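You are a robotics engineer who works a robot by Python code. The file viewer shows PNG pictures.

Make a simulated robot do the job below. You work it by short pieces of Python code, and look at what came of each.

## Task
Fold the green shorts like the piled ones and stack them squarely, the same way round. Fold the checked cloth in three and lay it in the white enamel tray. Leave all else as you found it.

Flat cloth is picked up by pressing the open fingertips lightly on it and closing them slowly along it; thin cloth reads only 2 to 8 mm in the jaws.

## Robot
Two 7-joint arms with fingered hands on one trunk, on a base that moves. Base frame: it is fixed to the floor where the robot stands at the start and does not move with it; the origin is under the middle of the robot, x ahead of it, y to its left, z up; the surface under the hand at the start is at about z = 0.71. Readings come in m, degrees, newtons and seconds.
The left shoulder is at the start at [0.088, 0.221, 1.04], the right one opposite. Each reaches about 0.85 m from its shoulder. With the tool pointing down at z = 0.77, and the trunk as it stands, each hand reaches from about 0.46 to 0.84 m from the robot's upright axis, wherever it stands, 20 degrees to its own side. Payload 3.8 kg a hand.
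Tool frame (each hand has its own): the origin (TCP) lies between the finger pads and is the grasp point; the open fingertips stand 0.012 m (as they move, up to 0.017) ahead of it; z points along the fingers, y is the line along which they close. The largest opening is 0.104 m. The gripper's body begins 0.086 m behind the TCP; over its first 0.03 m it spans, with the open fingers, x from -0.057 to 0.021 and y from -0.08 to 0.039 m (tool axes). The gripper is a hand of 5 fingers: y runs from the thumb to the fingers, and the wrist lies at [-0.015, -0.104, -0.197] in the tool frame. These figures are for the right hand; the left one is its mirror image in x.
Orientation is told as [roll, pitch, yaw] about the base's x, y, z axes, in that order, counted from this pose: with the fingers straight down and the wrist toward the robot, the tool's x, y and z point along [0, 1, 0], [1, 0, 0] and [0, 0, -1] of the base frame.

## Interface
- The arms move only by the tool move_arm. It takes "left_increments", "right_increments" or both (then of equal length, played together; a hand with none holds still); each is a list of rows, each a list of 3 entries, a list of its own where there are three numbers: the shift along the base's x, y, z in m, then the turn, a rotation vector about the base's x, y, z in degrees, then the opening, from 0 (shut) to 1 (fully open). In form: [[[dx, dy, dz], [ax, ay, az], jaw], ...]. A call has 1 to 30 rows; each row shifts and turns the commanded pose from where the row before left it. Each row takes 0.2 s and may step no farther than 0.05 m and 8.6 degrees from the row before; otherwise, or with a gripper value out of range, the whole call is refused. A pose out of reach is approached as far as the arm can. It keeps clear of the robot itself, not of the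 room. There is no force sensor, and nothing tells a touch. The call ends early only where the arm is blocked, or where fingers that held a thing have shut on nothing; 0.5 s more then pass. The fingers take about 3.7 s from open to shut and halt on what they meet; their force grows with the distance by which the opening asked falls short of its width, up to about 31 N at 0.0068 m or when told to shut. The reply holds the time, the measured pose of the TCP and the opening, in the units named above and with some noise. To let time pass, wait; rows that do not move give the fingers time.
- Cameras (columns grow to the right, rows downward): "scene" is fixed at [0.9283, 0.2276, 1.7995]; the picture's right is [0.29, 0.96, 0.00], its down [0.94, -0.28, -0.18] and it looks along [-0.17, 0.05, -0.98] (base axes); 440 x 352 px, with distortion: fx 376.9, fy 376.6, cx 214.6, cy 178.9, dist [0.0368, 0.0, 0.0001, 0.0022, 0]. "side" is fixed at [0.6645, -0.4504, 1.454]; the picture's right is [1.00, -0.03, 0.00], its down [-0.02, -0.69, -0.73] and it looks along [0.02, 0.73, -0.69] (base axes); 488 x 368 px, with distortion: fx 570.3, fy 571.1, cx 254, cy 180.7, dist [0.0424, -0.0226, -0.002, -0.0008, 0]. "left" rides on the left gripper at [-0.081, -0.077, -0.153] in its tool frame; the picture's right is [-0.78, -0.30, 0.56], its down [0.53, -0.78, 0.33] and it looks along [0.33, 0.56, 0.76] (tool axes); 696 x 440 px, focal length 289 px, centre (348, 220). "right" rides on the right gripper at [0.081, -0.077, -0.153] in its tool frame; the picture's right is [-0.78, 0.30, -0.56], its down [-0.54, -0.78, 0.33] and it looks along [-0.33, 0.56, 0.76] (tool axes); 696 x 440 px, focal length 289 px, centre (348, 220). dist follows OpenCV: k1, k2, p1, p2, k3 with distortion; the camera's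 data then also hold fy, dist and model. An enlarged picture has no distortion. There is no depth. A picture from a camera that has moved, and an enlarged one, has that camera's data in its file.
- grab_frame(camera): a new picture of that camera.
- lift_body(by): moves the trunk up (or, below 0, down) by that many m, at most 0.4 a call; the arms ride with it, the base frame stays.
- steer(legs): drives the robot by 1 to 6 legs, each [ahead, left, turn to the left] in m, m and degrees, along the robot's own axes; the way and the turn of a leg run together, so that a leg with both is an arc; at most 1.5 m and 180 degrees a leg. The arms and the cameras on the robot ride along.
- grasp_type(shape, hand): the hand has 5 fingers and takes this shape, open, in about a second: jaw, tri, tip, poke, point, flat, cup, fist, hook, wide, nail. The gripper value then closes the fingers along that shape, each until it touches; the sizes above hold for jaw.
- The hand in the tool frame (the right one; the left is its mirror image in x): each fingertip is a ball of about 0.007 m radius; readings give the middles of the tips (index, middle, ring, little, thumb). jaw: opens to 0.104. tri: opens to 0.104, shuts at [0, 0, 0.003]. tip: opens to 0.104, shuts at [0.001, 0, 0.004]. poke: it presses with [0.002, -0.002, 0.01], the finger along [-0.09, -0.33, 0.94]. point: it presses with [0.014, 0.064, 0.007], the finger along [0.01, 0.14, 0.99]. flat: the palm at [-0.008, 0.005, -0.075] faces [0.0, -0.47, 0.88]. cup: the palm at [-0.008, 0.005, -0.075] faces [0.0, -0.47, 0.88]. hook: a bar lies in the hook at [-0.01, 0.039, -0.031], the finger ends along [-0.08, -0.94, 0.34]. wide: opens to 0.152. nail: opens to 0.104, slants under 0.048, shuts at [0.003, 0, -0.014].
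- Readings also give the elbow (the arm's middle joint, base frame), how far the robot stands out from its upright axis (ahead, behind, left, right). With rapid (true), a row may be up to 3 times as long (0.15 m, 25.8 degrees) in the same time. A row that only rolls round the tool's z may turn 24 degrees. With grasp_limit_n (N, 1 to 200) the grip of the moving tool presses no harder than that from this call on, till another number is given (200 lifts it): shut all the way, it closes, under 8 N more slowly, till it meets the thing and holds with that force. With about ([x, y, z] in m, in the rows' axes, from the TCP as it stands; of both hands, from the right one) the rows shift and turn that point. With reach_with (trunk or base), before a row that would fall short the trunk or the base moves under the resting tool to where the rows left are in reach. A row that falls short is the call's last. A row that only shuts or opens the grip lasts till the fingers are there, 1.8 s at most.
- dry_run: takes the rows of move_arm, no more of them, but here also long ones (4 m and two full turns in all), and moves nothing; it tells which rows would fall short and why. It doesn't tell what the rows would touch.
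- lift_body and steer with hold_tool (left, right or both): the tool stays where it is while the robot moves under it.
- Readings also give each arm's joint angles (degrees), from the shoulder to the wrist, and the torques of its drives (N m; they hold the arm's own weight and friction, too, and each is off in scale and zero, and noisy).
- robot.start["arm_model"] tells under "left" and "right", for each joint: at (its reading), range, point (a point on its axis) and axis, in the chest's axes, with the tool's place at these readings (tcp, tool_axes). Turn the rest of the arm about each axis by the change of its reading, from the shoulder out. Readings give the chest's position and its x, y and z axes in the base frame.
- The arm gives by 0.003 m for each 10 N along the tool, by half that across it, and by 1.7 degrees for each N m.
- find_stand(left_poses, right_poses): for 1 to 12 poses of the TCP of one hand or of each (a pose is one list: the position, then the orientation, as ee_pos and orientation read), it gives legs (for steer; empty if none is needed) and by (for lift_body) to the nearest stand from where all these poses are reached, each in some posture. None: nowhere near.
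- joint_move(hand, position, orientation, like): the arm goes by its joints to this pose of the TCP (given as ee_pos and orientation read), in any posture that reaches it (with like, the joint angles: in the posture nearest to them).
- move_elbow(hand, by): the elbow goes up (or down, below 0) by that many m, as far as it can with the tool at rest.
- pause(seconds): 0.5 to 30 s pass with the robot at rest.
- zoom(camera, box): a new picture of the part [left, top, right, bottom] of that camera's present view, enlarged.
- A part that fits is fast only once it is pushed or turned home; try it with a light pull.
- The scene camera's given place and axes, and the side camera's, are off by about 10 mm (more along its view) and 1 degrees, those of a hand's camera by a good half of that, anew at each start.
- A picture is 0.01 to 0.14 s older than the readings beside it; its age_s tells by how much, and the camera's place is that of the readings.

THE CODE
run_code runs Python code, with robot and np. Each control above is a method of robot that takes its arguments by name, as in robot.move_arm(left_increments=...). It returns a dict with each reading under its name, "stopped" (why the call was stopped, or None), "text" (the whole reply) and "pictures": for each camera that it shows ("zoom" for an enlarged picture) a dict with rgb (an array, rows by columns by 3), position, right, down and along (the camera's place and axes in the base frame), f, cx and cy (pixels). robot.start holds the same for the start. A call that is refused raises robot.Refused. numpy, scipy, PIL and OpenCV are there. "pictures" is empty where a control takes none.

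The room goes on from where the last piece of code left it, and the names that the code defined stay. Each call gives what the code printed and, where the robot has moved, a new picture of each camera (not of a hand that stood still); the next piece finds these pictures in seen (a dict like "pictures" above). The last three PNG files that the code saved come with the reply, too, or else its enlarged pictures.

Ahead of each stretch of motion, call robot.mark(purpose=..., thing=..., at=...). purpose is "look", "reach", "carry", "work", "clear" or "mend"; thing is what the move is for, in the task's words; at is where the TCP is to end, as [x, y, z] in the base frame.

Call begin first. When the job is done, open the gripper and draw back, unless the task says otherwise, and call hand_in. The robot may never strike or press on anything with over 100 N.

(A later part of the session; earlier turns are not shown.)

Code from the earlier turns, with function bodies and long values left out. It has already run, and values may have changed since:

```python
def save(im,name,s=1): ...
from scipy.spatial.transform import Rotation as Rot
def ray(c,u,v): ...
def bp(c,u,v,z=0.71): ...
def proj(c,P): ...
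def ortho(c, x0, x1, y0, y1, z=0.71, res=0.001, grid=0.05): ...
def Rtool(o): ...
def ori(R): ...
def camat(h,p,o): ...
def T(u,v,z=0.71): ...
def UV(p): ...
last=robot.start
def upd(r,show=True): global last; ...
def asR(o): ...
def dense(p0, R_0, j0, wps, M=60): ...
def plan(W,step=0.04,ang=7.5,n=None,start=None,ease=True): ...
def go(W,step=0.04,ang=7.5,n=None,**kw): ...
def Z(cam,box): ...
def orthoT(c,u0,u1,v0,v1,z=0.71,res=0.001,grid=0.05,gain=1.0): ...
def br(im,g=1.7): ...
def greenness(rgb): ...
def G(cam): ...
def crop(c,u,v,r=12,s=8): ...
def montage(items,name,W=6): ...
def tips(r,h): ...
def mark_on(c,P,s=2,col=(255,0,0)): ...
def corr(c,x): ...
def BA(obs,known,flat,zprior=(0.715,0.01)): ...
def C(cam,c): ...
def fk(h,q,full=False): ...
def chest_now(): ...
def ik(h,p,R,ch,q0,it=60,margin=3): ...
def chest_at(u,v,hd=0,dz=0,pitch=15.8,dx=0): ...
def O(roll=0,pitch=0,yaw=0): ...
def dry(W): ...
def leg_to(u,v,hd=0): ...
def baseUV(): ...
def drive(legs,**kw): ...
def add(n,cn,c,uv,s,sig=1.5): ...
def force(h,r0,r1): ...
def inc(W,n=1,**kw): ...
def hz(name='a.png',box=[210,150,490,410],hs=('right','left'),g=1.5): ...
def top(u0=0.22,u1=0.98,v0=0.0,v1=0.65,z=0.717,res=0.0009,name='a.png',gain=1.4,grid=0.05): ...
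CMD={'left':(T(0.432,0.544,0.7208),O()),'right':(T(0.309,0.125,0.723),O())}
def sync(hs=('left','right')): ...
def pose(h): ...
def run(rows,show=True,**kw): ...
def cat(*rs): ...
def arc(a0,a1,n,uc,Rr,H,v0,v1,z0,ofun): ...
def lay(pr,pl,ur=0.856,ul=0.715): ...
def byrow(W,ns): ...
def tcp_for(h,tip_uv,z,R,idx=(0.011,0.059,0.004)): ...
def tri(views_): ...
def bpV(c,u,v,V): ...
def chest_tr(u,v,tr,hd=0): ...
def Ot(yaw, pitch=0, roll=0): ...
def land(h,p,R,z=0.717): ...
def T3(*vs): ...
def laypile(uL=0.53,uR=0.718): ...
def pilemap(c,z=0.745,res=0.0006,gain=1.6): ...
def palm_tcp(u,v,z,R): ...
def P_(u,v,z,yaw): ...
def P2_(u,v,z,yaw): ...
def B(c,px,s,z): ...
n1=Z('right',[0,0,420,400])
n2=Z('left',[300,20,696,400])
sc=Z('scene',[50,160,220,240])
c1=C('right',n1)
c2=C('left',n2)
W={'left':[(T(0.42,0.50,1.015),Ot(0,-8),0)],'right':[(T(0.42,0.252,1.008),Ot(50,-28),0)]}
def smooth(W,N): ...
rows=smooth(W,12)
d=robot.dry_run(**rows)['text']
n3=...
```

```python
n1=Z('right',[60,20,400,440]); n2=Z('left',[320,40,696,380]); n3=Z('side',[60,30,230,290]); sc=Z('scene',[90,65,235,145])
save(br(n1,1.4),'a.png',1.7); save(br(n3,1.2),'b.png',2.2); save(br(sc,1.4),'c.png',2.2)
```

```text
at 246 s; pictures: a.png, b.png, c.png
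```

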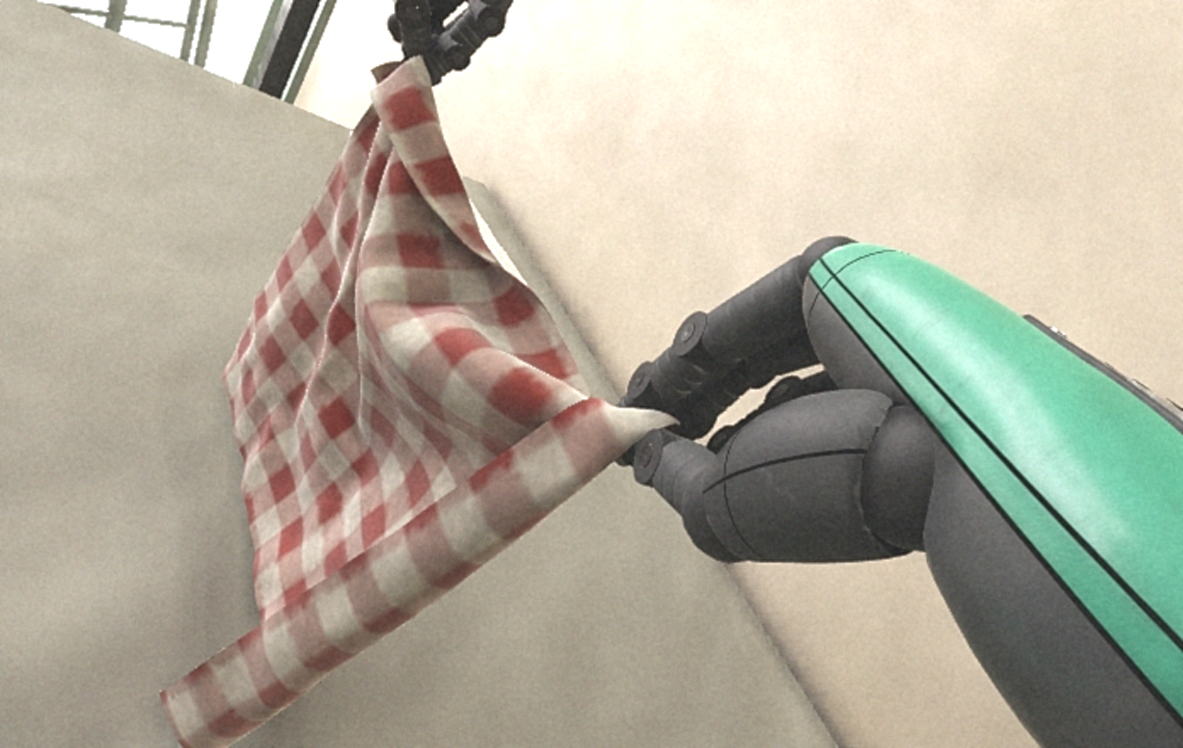

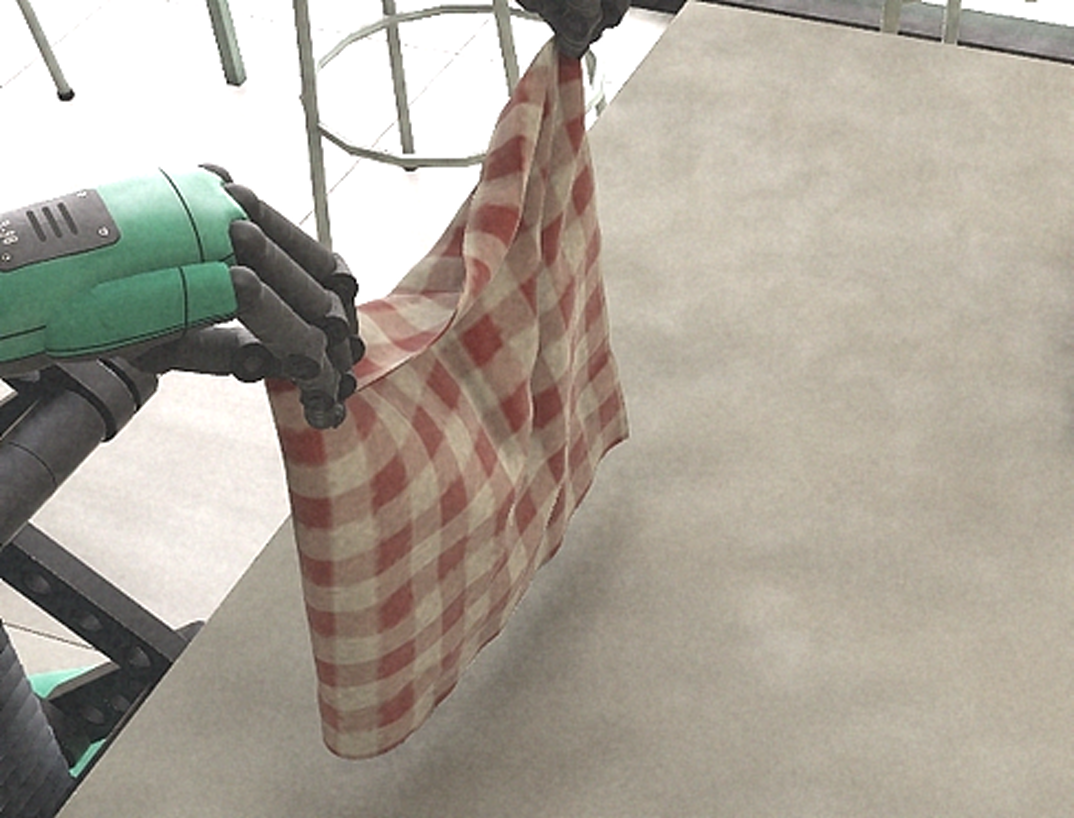

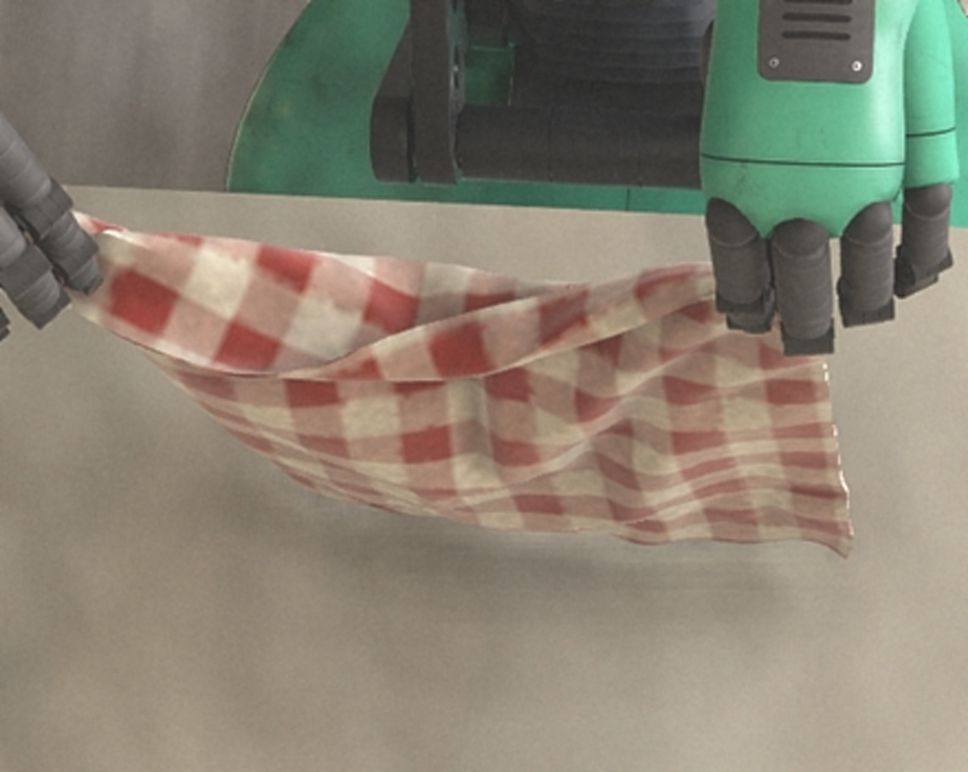

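```python
for u in(0.71,0.73,0.75):
    W={'left':[(T(0.55,0.503,0.88),Ot(0,-8),0),(T(u,0.52,0.715),Ot(0,-3),0)],'right':[(T(0.55,0.25,0.88),Ot(30,-15),0),(T(u,0.235,0.72),Ot(0,-3),0)]}
    print(u,robot.dry_run(**plan(W,step=0.03))['text'][:300])
c1=C('right',n1); c3=C('side',n3); cs=C('scene',sc)
print('F',T3((c3,(628,438),2.2),(cs,(850,556),2.2)),T3((c3,(628,438),2.2),(c1,(224,376),1.7)))
print('tube',T3((c3,(326,745),2.2),(c1,(200,760),1.7)))
```

```text
0.71 left hand would fall short: row 15 (row 15: the arm is stretched; short by 0.007 m and 0.0 degrees; the last pose is in reach with the trunk moved by -0.1 m; with reach_with the robot looks for a place from which the rows are in reach)
right hand would fall short: row 15 (row 15: the arm is stretche
0.73 left hand would fall short: row 15, 16 (row 15: the arm is stretched; short by 0.012 m and 0.0 degrees; the last pose is in reach with the trunk moved by -0.1 m; with reach_with the robot looks for a place from which the rows are in reach)
right hand would fall short: row 15, 16 (row 15: the arm is 
0.75 left hand would fall short: row 15, 16 (row 15: the arm is stretched; short by 0.03 m and 1.0 degrees; the last pose is in reach with the trunk moved by -0.15 m; with reach_with the robot looks for a place from which the rows are in reach)
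right hand would fall short: row 15, 16 (row 15: the arm is 
F (array([0.4228, 0.5311, 0.7275]), [array([-0.3, -0.1]), array([0.1, 0.4])]) (array([0.4193, 0.5352, 0.7179]), [array([-1. ,  2.7]), array([ 0.6, -2.7])])
tube (array([0.37  , 0.2716, 0.7287]), [array([-0.2,  0.2]), array([ 0.2, -0.3])])
at 249 s; pictures: scene, side
```

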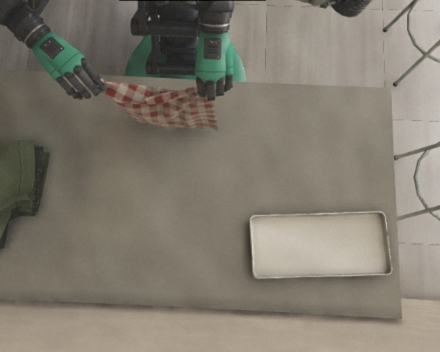

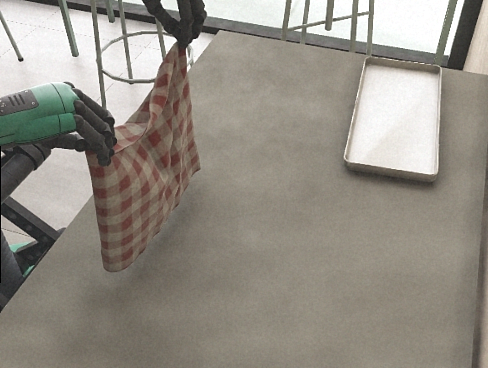

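```python
robot.mark(purpose='work',thing='checked cloth',at=T(0.705,0.505,0.735).tolist())
W={'left':[(T(0.45,0.502,0.985),Ot(0,-9),0),(T(0.58,0.505,0.86),Ot(0,-14),0),(T(0.675,0.505,0.765),Ot(0,-18),0),(T(0.705,0.505,0.736),Ot(0,-18),0)],
   'right':[(T(0.45,0.249,0.978),Ot(48,-27),0),(T(0.58,0.245,0.855),Ot(38,-22),0),(T(0.675,0.244,0.765),Ot(28,-20),0),(T(0.705,0.244,0.740),Ot(25,-20),0)]}
rows=plan(W,step=0.028); d=robot.dry_run(**rows)['text']; print(d[:300])
if 'every row' in d:
    run(rows)
    n3=Z('side',[60,110,380,350]); save(br(n3,1.1),'c.png',2)
    sc=top(0.3,0.82,0.1,0.7,0.715,0.0006,'a.png',1.3)
```

```text
every row is in reach
left fingertips at the last pose, as now bent (base frame): [[0.846, 0.212, 0.735], [0.853, 0.228, 0.734], [0.851, 0.246, 0.737], [0.854, 0.26, 0.749], [0.843, 0.223, 0.738]]
right fingertips at the last pose, as now bent (base frame): [[0.758, -0.014, 0.738], [0.756, -0.032, 0
t 253.4 stopped None base [0.0938, 0.3675, -21.3] chest [0.1075, 0.3605, 1.138] [-0.212, 0.245]
  left [0.8397, 0.2213, 0.7353] UV [0.7064 0.5051 0.7353] [0.0, -18.0, -21.0] 0.0003 [68.6, 17.6, -75.7, 48.3, 16.0, -33.3, 62.8]
  right [0.7467, -0.0222, 0.7383] UV [0.7059 0.2444 0.7383] [-0.2, -19.9, 4.4] 0.0005 [55.4, 7.2, -21.2, 40.4, 48.7, -31.5, -34.8]
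at 254 s; pictures: scene, right, left, side, c.png, a.png
```

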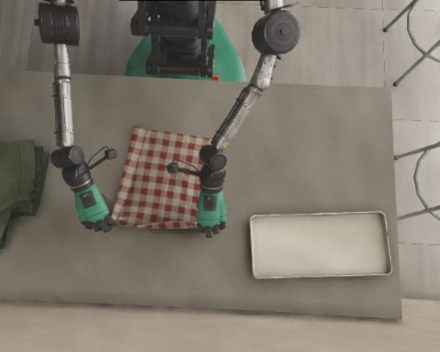

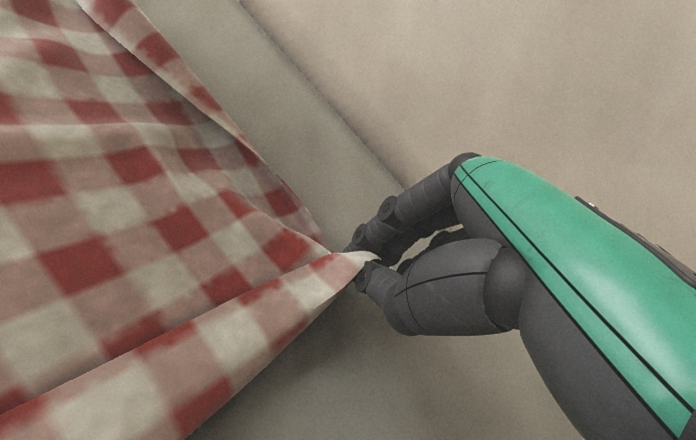

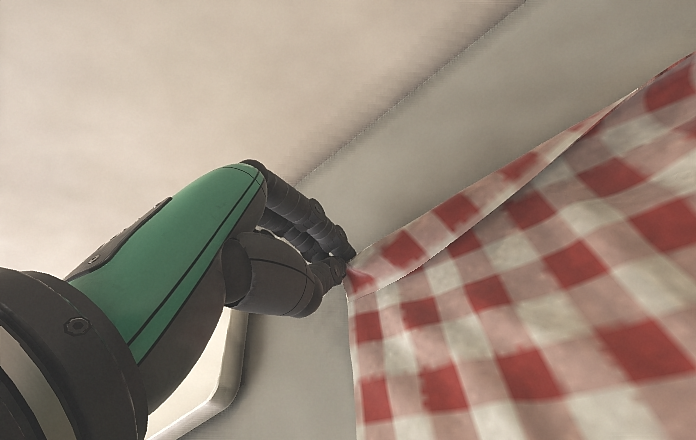

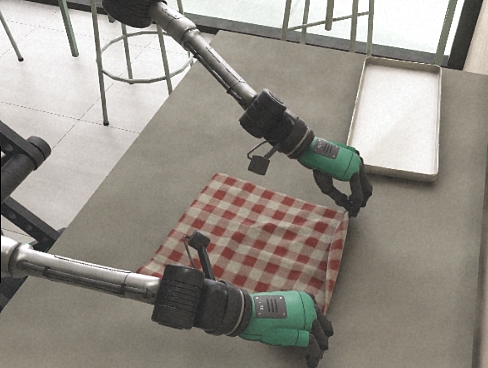

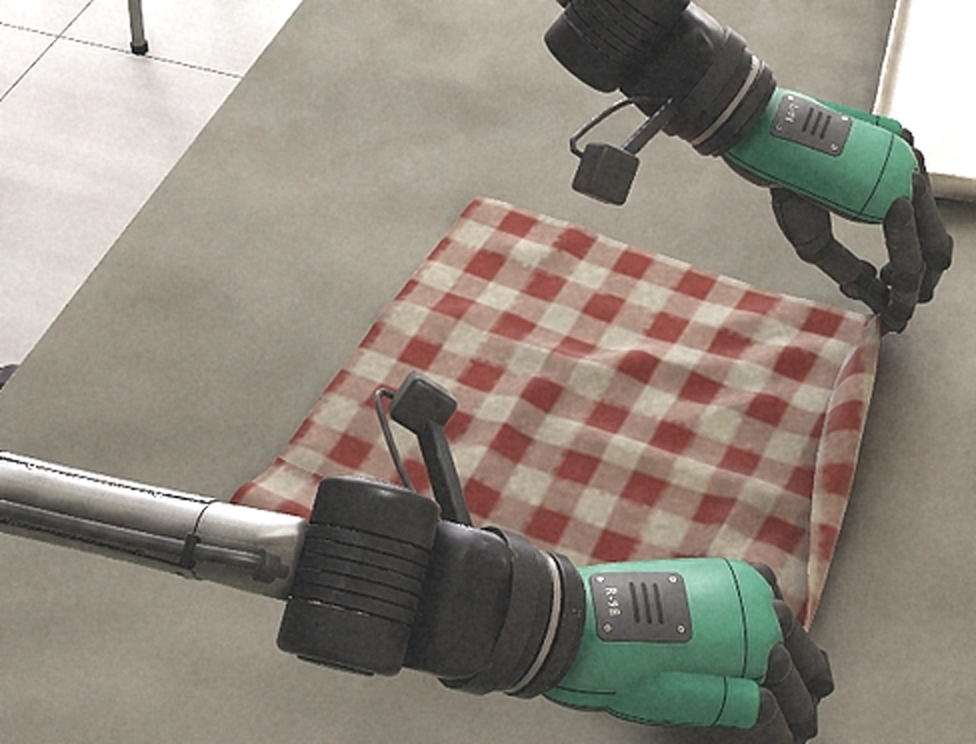

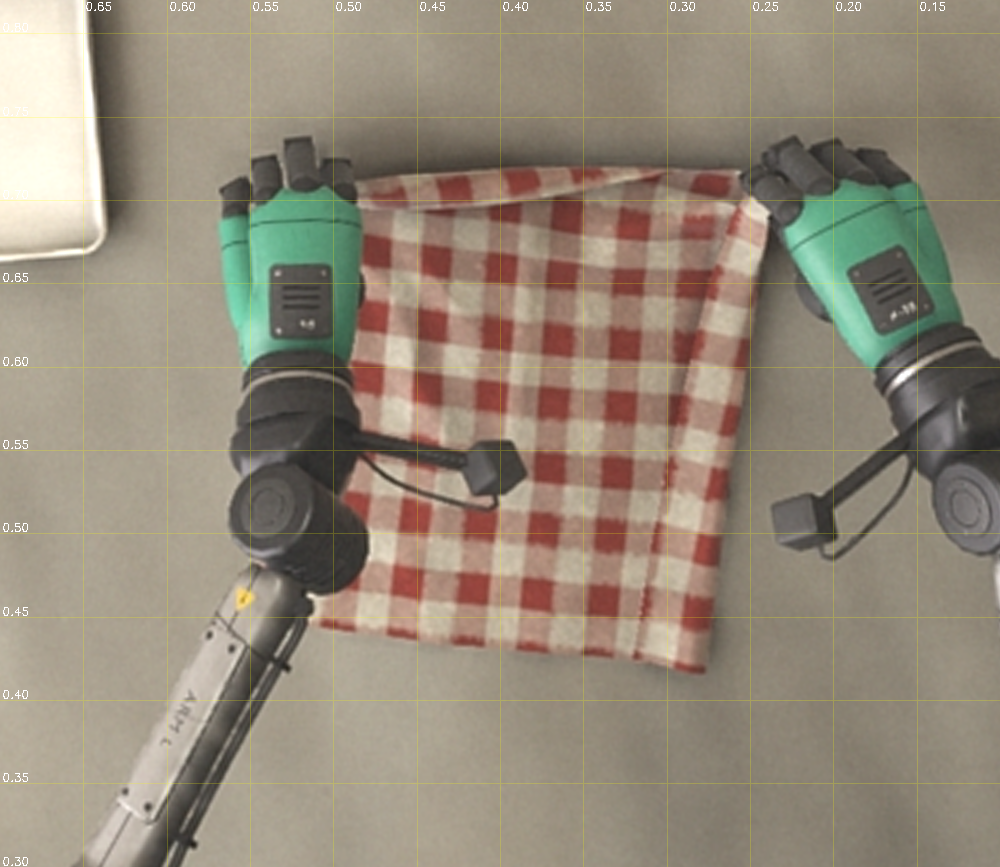

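```python
robot.mark(purpose='clear',thing='checked cloth',at=T(0.745,0.502,0.735).tolist())
W={'left':[(T(0.708,0.505,0.728),Ot(0,-20),0.0),(T(0.722,0.505,0.731),Ot(0,-24),0.25),(T(0.745,0.502,0.735),Ot(0,-28),0.32)],
   'right':[(T(0.707,0.244,0.732),Ot(25,-20),0.0),(T(0.707,0.243,0.737),Ot(25,-20),0.25),(T(0.70,0.23,0.765),Ot(25,-20),0.32)]}
rows=byrow(W,[1,4,3]); d=robot.dry_run(**rows)['text']; print(d[:600])
if 'every row' in d:
    r1=run(rows)
    print(np.round([UV(q) for q in tips(r1,'left')],4))
    n2=Z('left',[280,80,640,400]); save(br(n2,1.2),'b.png',1.5)
    n1=Z('right',[100,120,440,440]); save(br(n1,1.4),'a.png',1.5)
    n3=Z('side',[250,170,390,368]); save(br(n3,1.1),'c.png',2)
```

```text
every row is in reach
left fingertips at the last pose, as now bent (base frame): [[0.883, 0.195, 0.736], [0.89, 0.211, 0.735], [0.887, 0.229, 0.736], [0.889, 0.244, 0.747], [0.879, 0.206, 0.737]]
right fingertips at the last pose, as now bent (base frame): [[0.749, -0.026, 0.763], [0.747, -0.043, 0.762], [0.741, -0.06, 0.763], [0.74, -0.076, 0.776], [0.74, -0.032, 0.765]]
t 256.3 stopped None base [0.0939, 0.3675, -21.3] chest [0.1077, 0.3606, 1.138] [-0.212, 0.245]
  left [0.8765, 0.2042, 0.7345] UV [0.7469 0.5021 0.7345] [-0.2, -27.7, -20.8] 0.031 [68.5, 5.5, -70.9, 25.2, -10.2, -18.6, 80.8]
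  right [0.7368, -0.0336, 0.7628] UV [0.7007 0.2302 0.7628] [-0.2, -19.9, 4.4] 0.0333 [52.9, 10.5, -20.9, 49.4, 45.6, -36.4, -29.2]
[[0.7702 0.4955 0.7425]
 [0.7704 0.5133 0.7417]
 [0.7684 0.5296 0.745 ]
 [0.7647 0.5448 0.7573]
 [0.727  0.5024 0.721 ]]
at 256 s; pictures: scene, right, left, side, b.png, a.png, c.png
```

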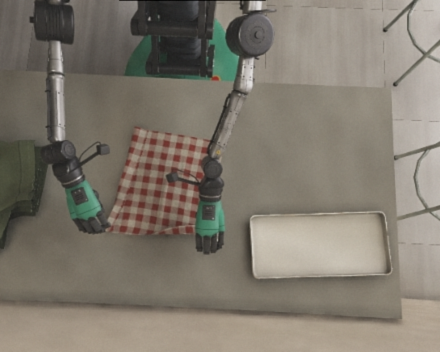

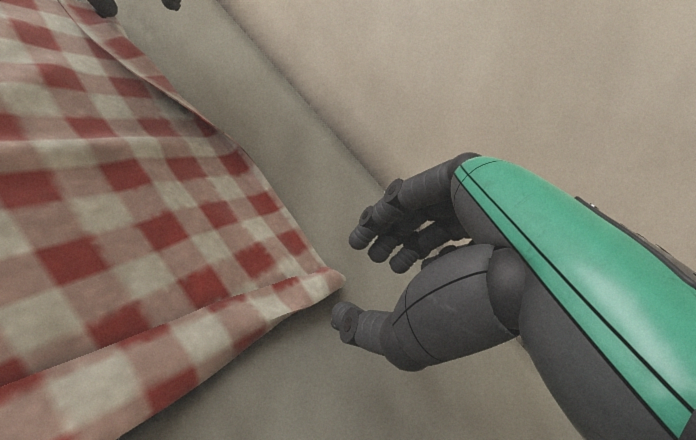

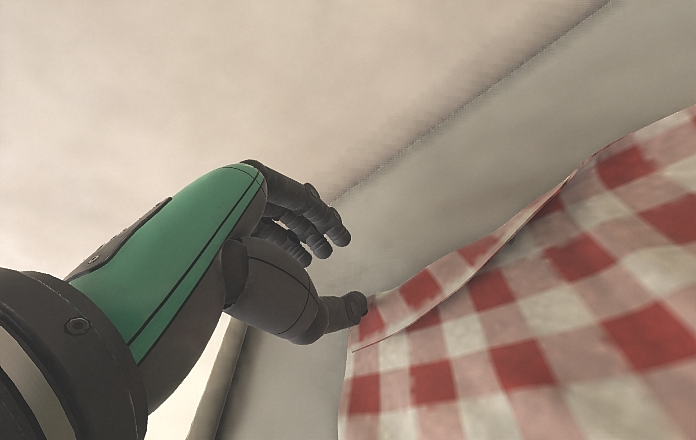

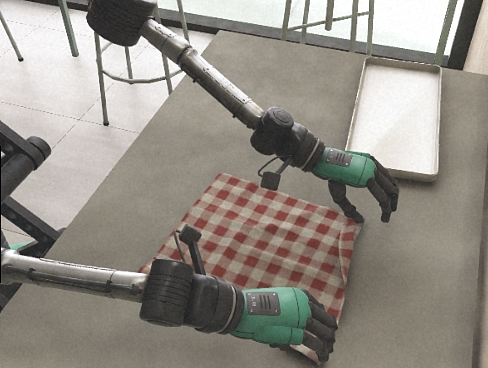

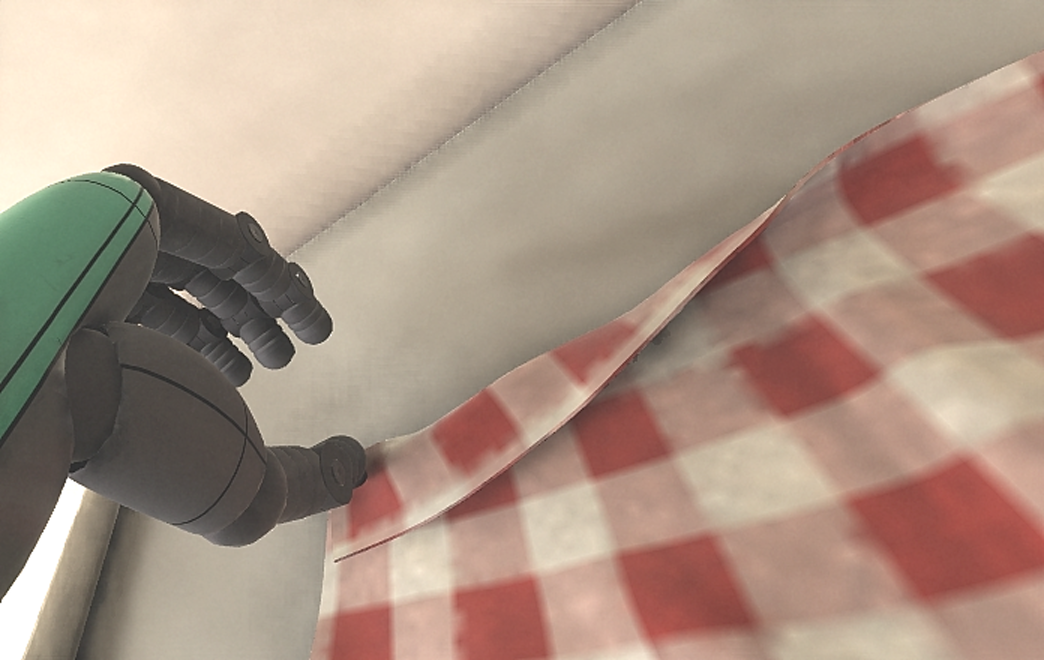

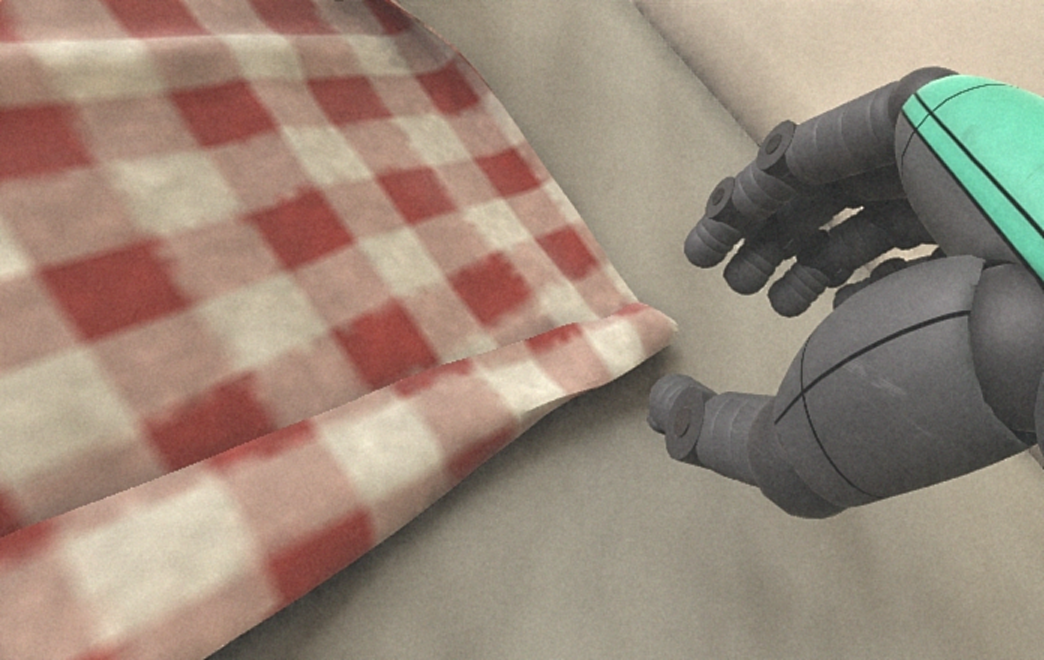

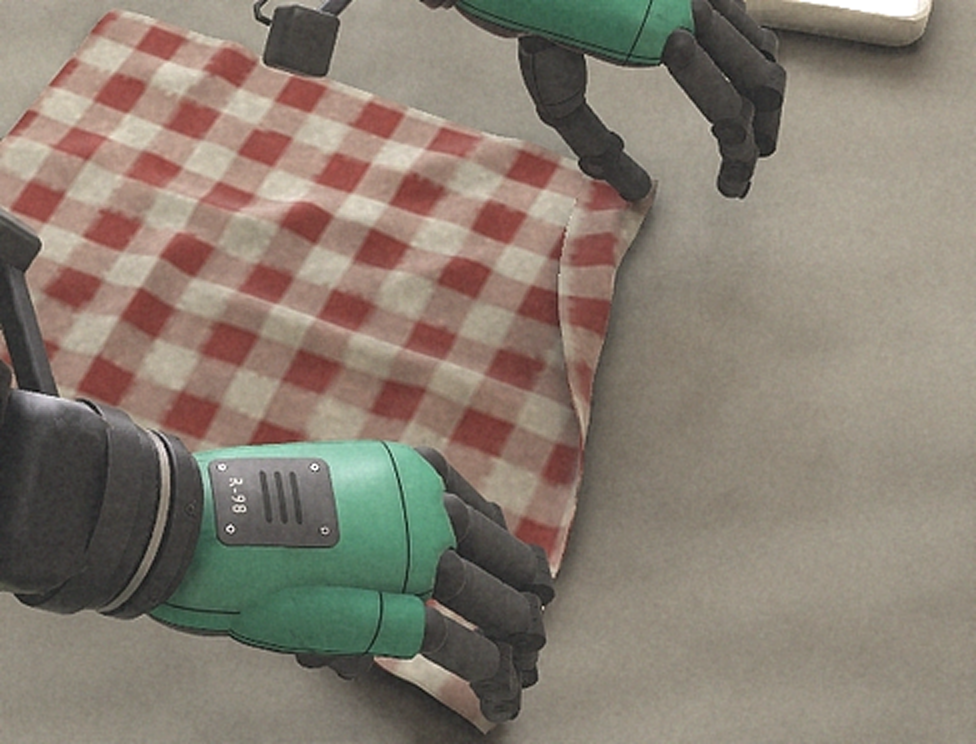

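```python
robot.mark(purpose='reach',thing='checked cloth',at=T(0.465,0.512,0.775).tolist())
W={'left':[(T(0.735,0.503,0.765),Ot(0,-24),0.33),(T(0.62,0.508,0.80),Ot(-2,-12),0.35),(T(0.465,0.512,0.775),Ot(-4,0),0.36)],
   'right':[(T(0.68,0.235,0.78),Ot(24,-18),0.33),(T(0.58,0.28,0.80),Ot(14,-9),0.35),(T(0.44,0.335,0.775),Ot(0,0),0.38)]}
rows=plan(W,step=0.04); d=robot.dry_run(**rows)['text']; print(d[:100])
if 'every row' in d:
    r1=run(rows)
    n2=Z('left',[280,150,560,400]); save(br(n2,1.2),'b.png',1.5)
    n1=Z('right',[140,120,440,400]); save(br(n1,1.4),'a.png',1.5)
    sc=top(0.3,0.82,0.1,0.7,0.715,0.0006,'c.png',1.3)
```

```text
every row is in reach
left fingertips at the last pose, as now bent (base frame): [[0.637, 0.297, 0.
t 258.6 stopped None base [0.0939, 0.3675, -21.3] chest [0.1078, 0.3603, 1.1379] [-0.212, 0.245]
  left [0.6179, 0.3129, 0.7744] UV [0.4665 0.5119 0.7744] [-0.3, 0.1, -24.7] 0.0355 [61.9, 51.4, -75.6, 113.6, 30.1, -66.3, 65.4]
  right [0.5317, 0.157, 0.7733] UV [0.4413 0.3356 0.7733] [-0.1, 0.1, -20.8] 0.039 [24.1, 11.7, -38.0, 111.4, -4.7, -87.0, 39.3]
at 259 s; pictures: scene, right, left, side, b.png, a.png, c.png
```

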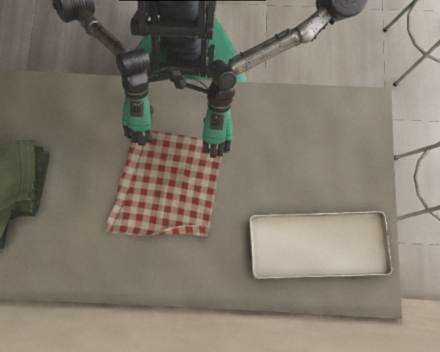

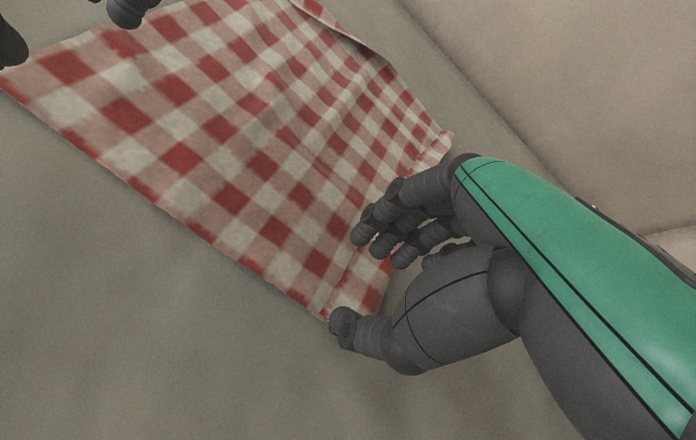

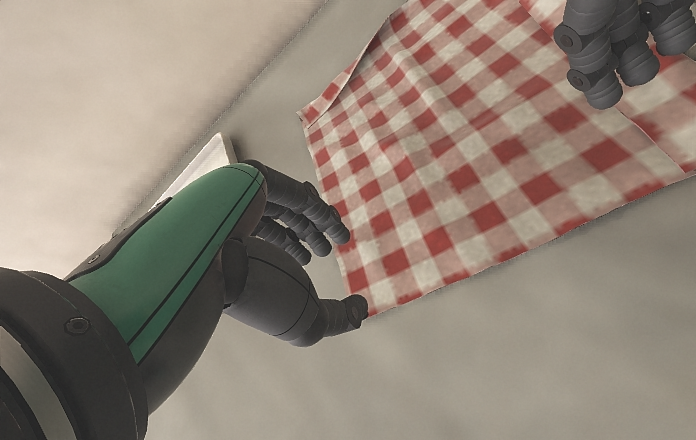

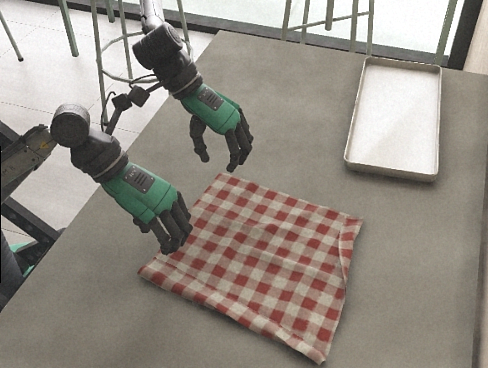

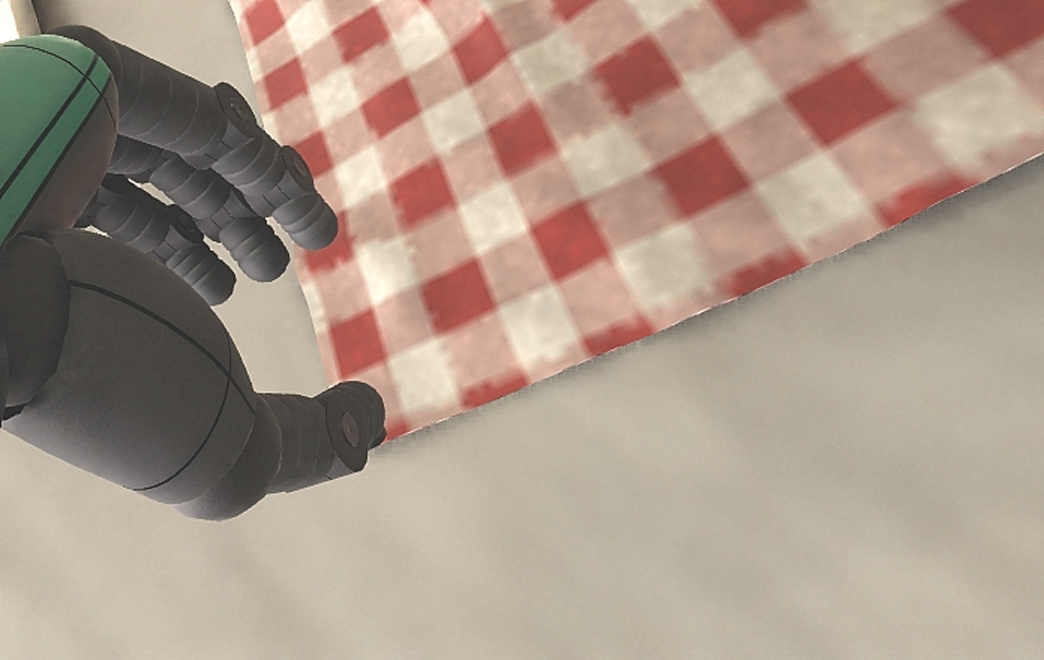

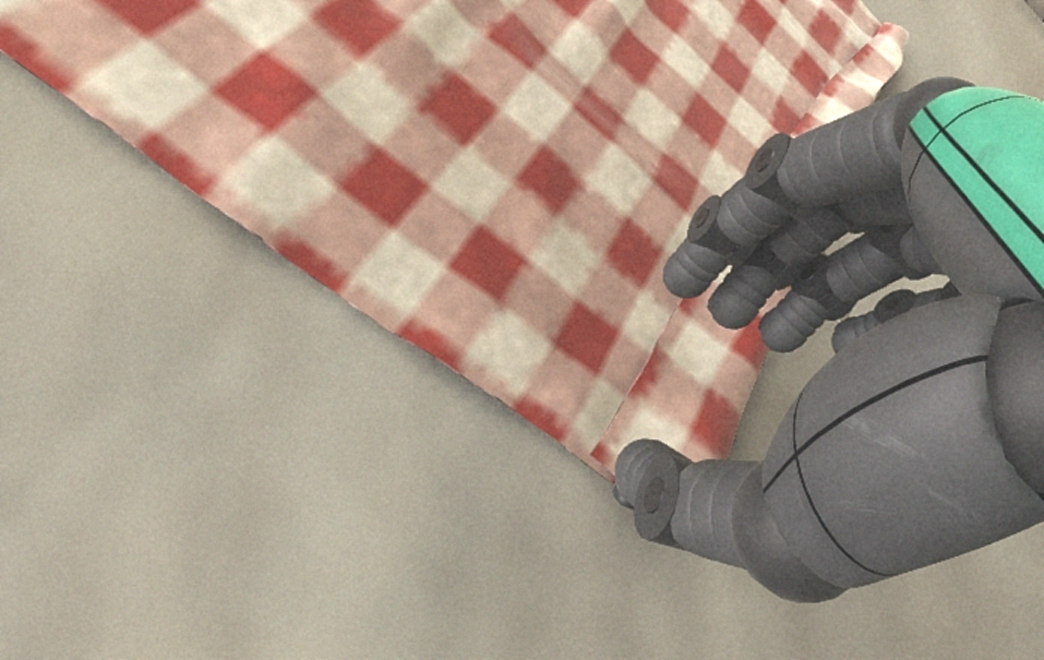

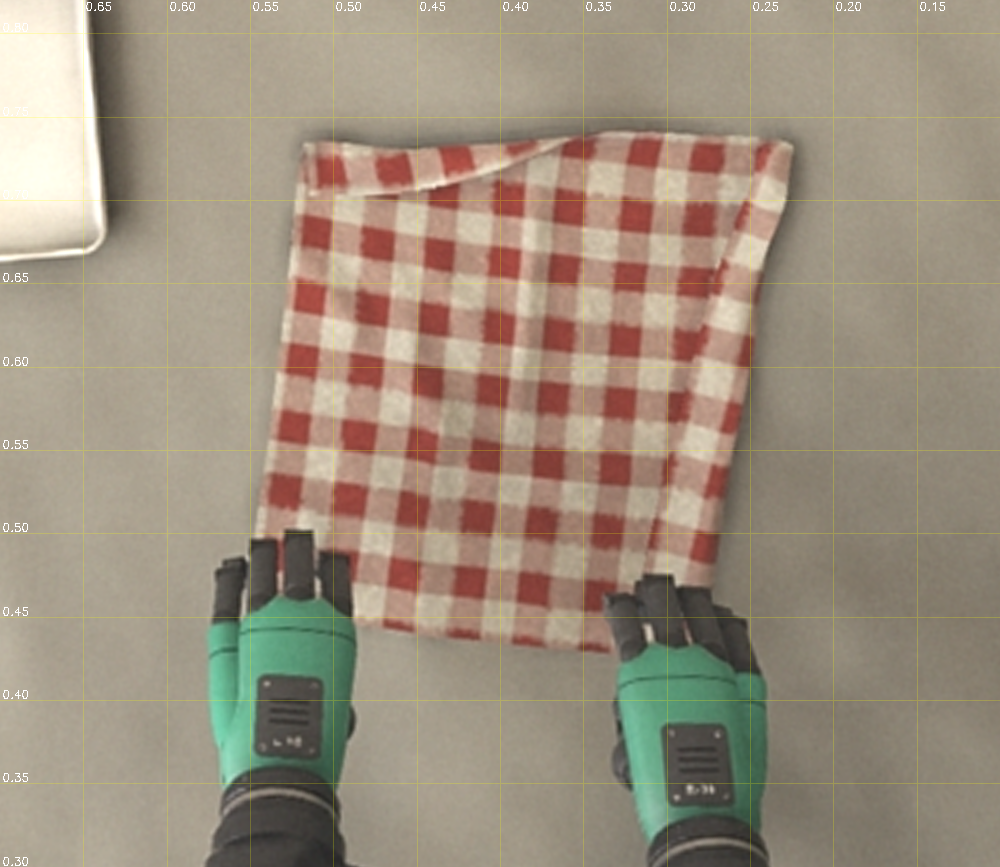

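```python
n3=Z('side',[125,160,345,368]); save(br(n3,1.1),'c.png',2.2)
n4=Z('side',[90,60,170,130]); save(br(n4,1.3),'b.png',1.5)
n5=Z('left',[590,70,696,200]); save(br(n5,1.2),'a.png',1.3)
c1=C('right',n1); c2=C('left',n2)
print('near edge L',[B(c2,p,1.5,0.712) for p in[(390,443),(590,360),(1040,157)]])
print('left edge',[B(c2,p,1.5,0.712) for p in[(328,385),(295,270),(250,80)]])
print('near edge R',[B(c1,p,1.5,0.712) for p in[(5,55),(350,308),(610,480)]])
print('flap edge',[B(c1,p,1.5,0.714) for p in[(591,455),(645,368),(680,300)]],'fold',[B(c1,p,1.5,0.716) for p in[(728,455),(765,350)]])
print(UV(np.array(n1['position'])),UV(np.array(n2['position'])))
```

```text
near edge L [array([0.4521, 0.5354, 0.712 ]), array([0.4425, 0.4694, 0.712 ]), array([0.4299, 0.3589, 0.712 ])]
left edge [array([0.4795, 0.5482, 0.712 ]), array([0.5244, 0.5439, 0.712 ]), array([0.6172, 0.5303, 0.712 ])]
near edge R [array([0.4508, 0.5068, 0.712 ]), array([0.4355, 0.408 , 0.712 ]), array([0.4257, 0.3137, 0.712 ])]
flap edge [array([0.4294, 0.3238, 0.714 ]), array([0.4642, 0.3158, 0.714 ]), array([0.4951, 0.3113, 0.714 ])] fold [array([0.4507, 0.2748, 0.716 ]), array([0.4957, 0.2698, 0.716 ])]
[0.3639 0.4167 0.9264] [0.3854 0.4359 0.9271]
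at 259 s; pictures: c.png, b.png, a.png
```

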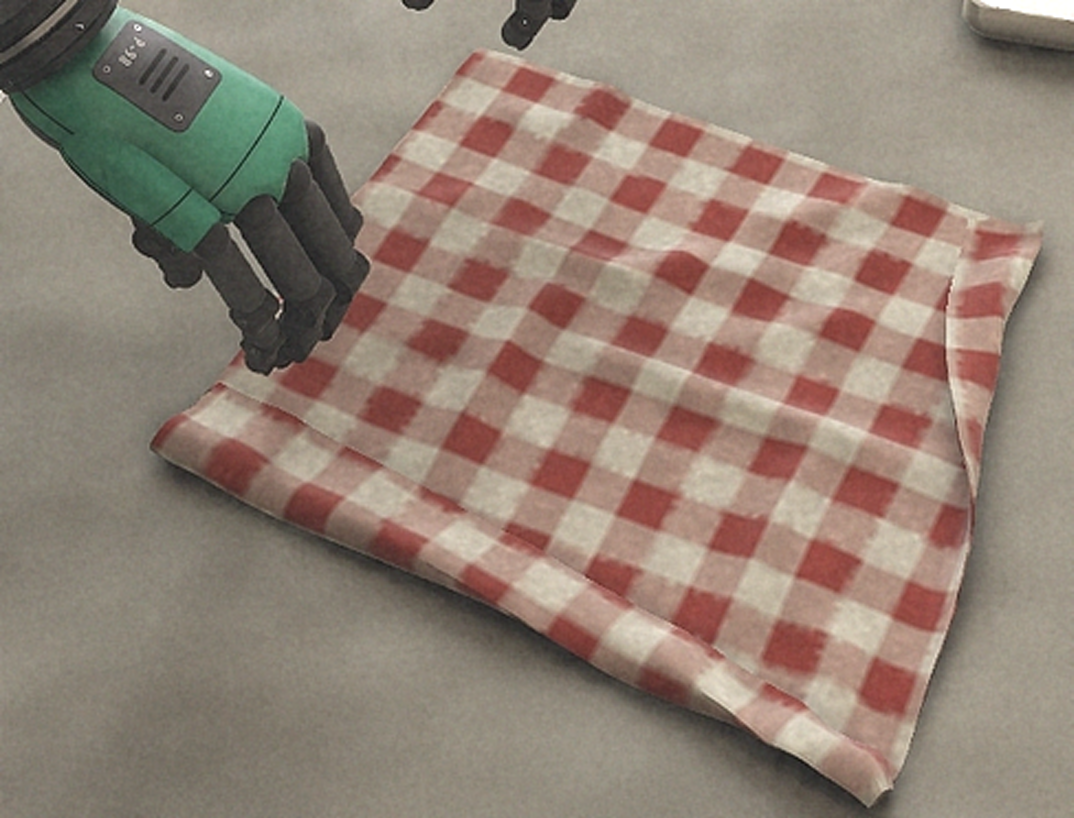

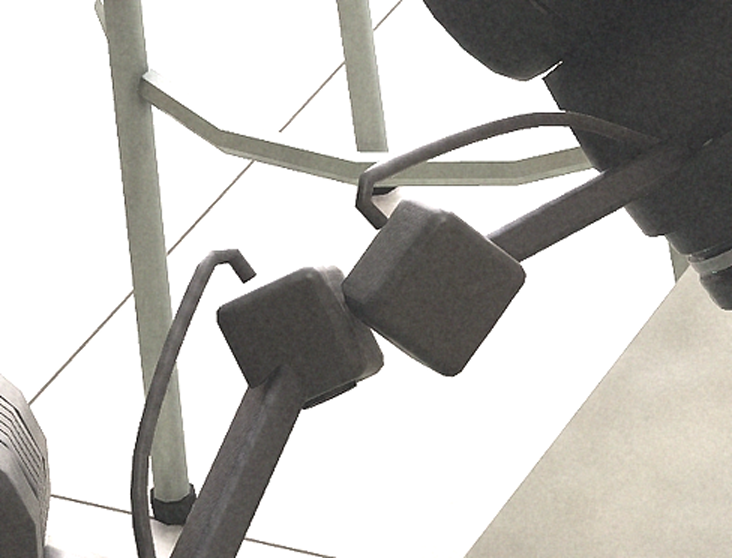

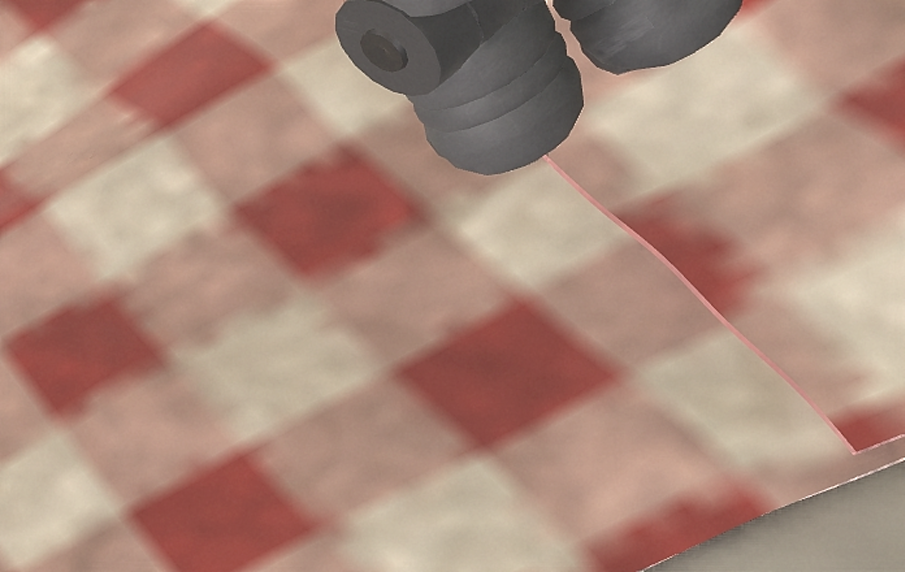

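```python
def camb(h,p,R): return p+R@np.array([0.087*(1 if h=='right' else -1),-0.087,-0.167])
def camgap(rows):
    st={h:[CMD[h][0].copy(),CMD[h][1].copy()] for h in CMD}; out=[]
    for i in range(len(next(iter(rows.values())))):
        for k,v in rows.items():
            h=k.split('_')[0]; st[h][0]=st[h][0]+v[i][0]; st[h][1]=Rot.from_rotvec(v[i][1],degrees=True).as_matrix()@st[h][1]
        out.append(np.linalg.norm(camb('left',*st['left'])-camb('right',*st['right'])))
    return np.round(out,3)
ca=np.radians(-7.5); eu=np.array([np.cos(ca),np.sin(ca)]); ev=np.array([-np.sin(ca),np.cos(ca)])
Fc=np.array([0.4543,0.551])
pf=Fc+eu*0.0105-ev*0.016
RR=Ot(-15,-0.5,-10)
W={'left':[(T(*pf,0.75),Ot(-7.5,-2),0.32),(T(*pf,0.735),Ot(-7.5,-3.5),0.32),(T(*pf,0.7225),Ot(-7.5,-3.5),0.32)],
   'right':[(T(0.455,0.295,0.772),Ot(-3,0),0.55),(T(0.513,0.294,0.745),RR,1.0),(T(0.513,0.294,0.731),RR,1.0)]}
rows=byrow(W,[3,5,2]); print(camgap(rows)); d=robot.dry_run(**rows)['text']; print(d[:100])
robot.mark(purpose='reach',thing='checked cloth',at=T(*pf,0.7225).tolist())
r0=last
if 'every row' in d:
    r1=run(rows)
    for h in('left','right'): print(h,force(h,r0,r1)[0].round(1),np.round([UV(p) for p in tips(r1,h)],4))
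    n2=Z('left',[280,170,500,400]); save(br(n2,1.2),'b.png',1.3)
    n1=Z('right',[220,140,470,420]); save(br(n1,1.4),'a.png',1.5)
```

```text
[0.033 0.054 0.079 0.074 0.075 0.082 0.093 0.107 0.107 0.107]
every row is in reach
left fingertips at the last pose, as now bent (base frame): [[0.643, 0.316, 0.
t 261.7 stopped None base [0.0939, 0.3675, -21.3] chest [0.1075, 0.3606, 1.1383] [-0.212, 0.245]
  left [0.6231, 0.3341, 0.7227] UV [0.4638 0.5336 0.7227] [0.0, -3.6, -28.4] 0.0328 [55.4, 54.2, -77.5, 110.3, 20.6, -54.4, 65.9]
  right [0.5852, 0.093, 0.7293] UV [0.514  0.2947 0.7293] [-10.0, -0.4, -35.8] 0.1013 [37.9, 9.5, -44.2, 86.7, -9.5, -87.6, 52.2]
left [ 2.5 -2.2 -2.7] [[0.4875 0.5245 0.7204]
 [0.4891 0.5411 0.7195]
 [0.4928 0.5579 0.7243]
 [0.4938 0.5735 0.7367]
 [0.4405 0.5355 0.7182]]
right [ 0.8  1.1 -3.3] [[0.5702 0.2849 0.7265]
 [0.5675 0.2687 0.7269]
 [0.564  0.2531 0.7348]
 [0.5555 0.2424 0.7538]
 [0.4566 0.3096 0.727 ]]
at 262 s; pictures: scene, right, left, side, b.png, a.png
```

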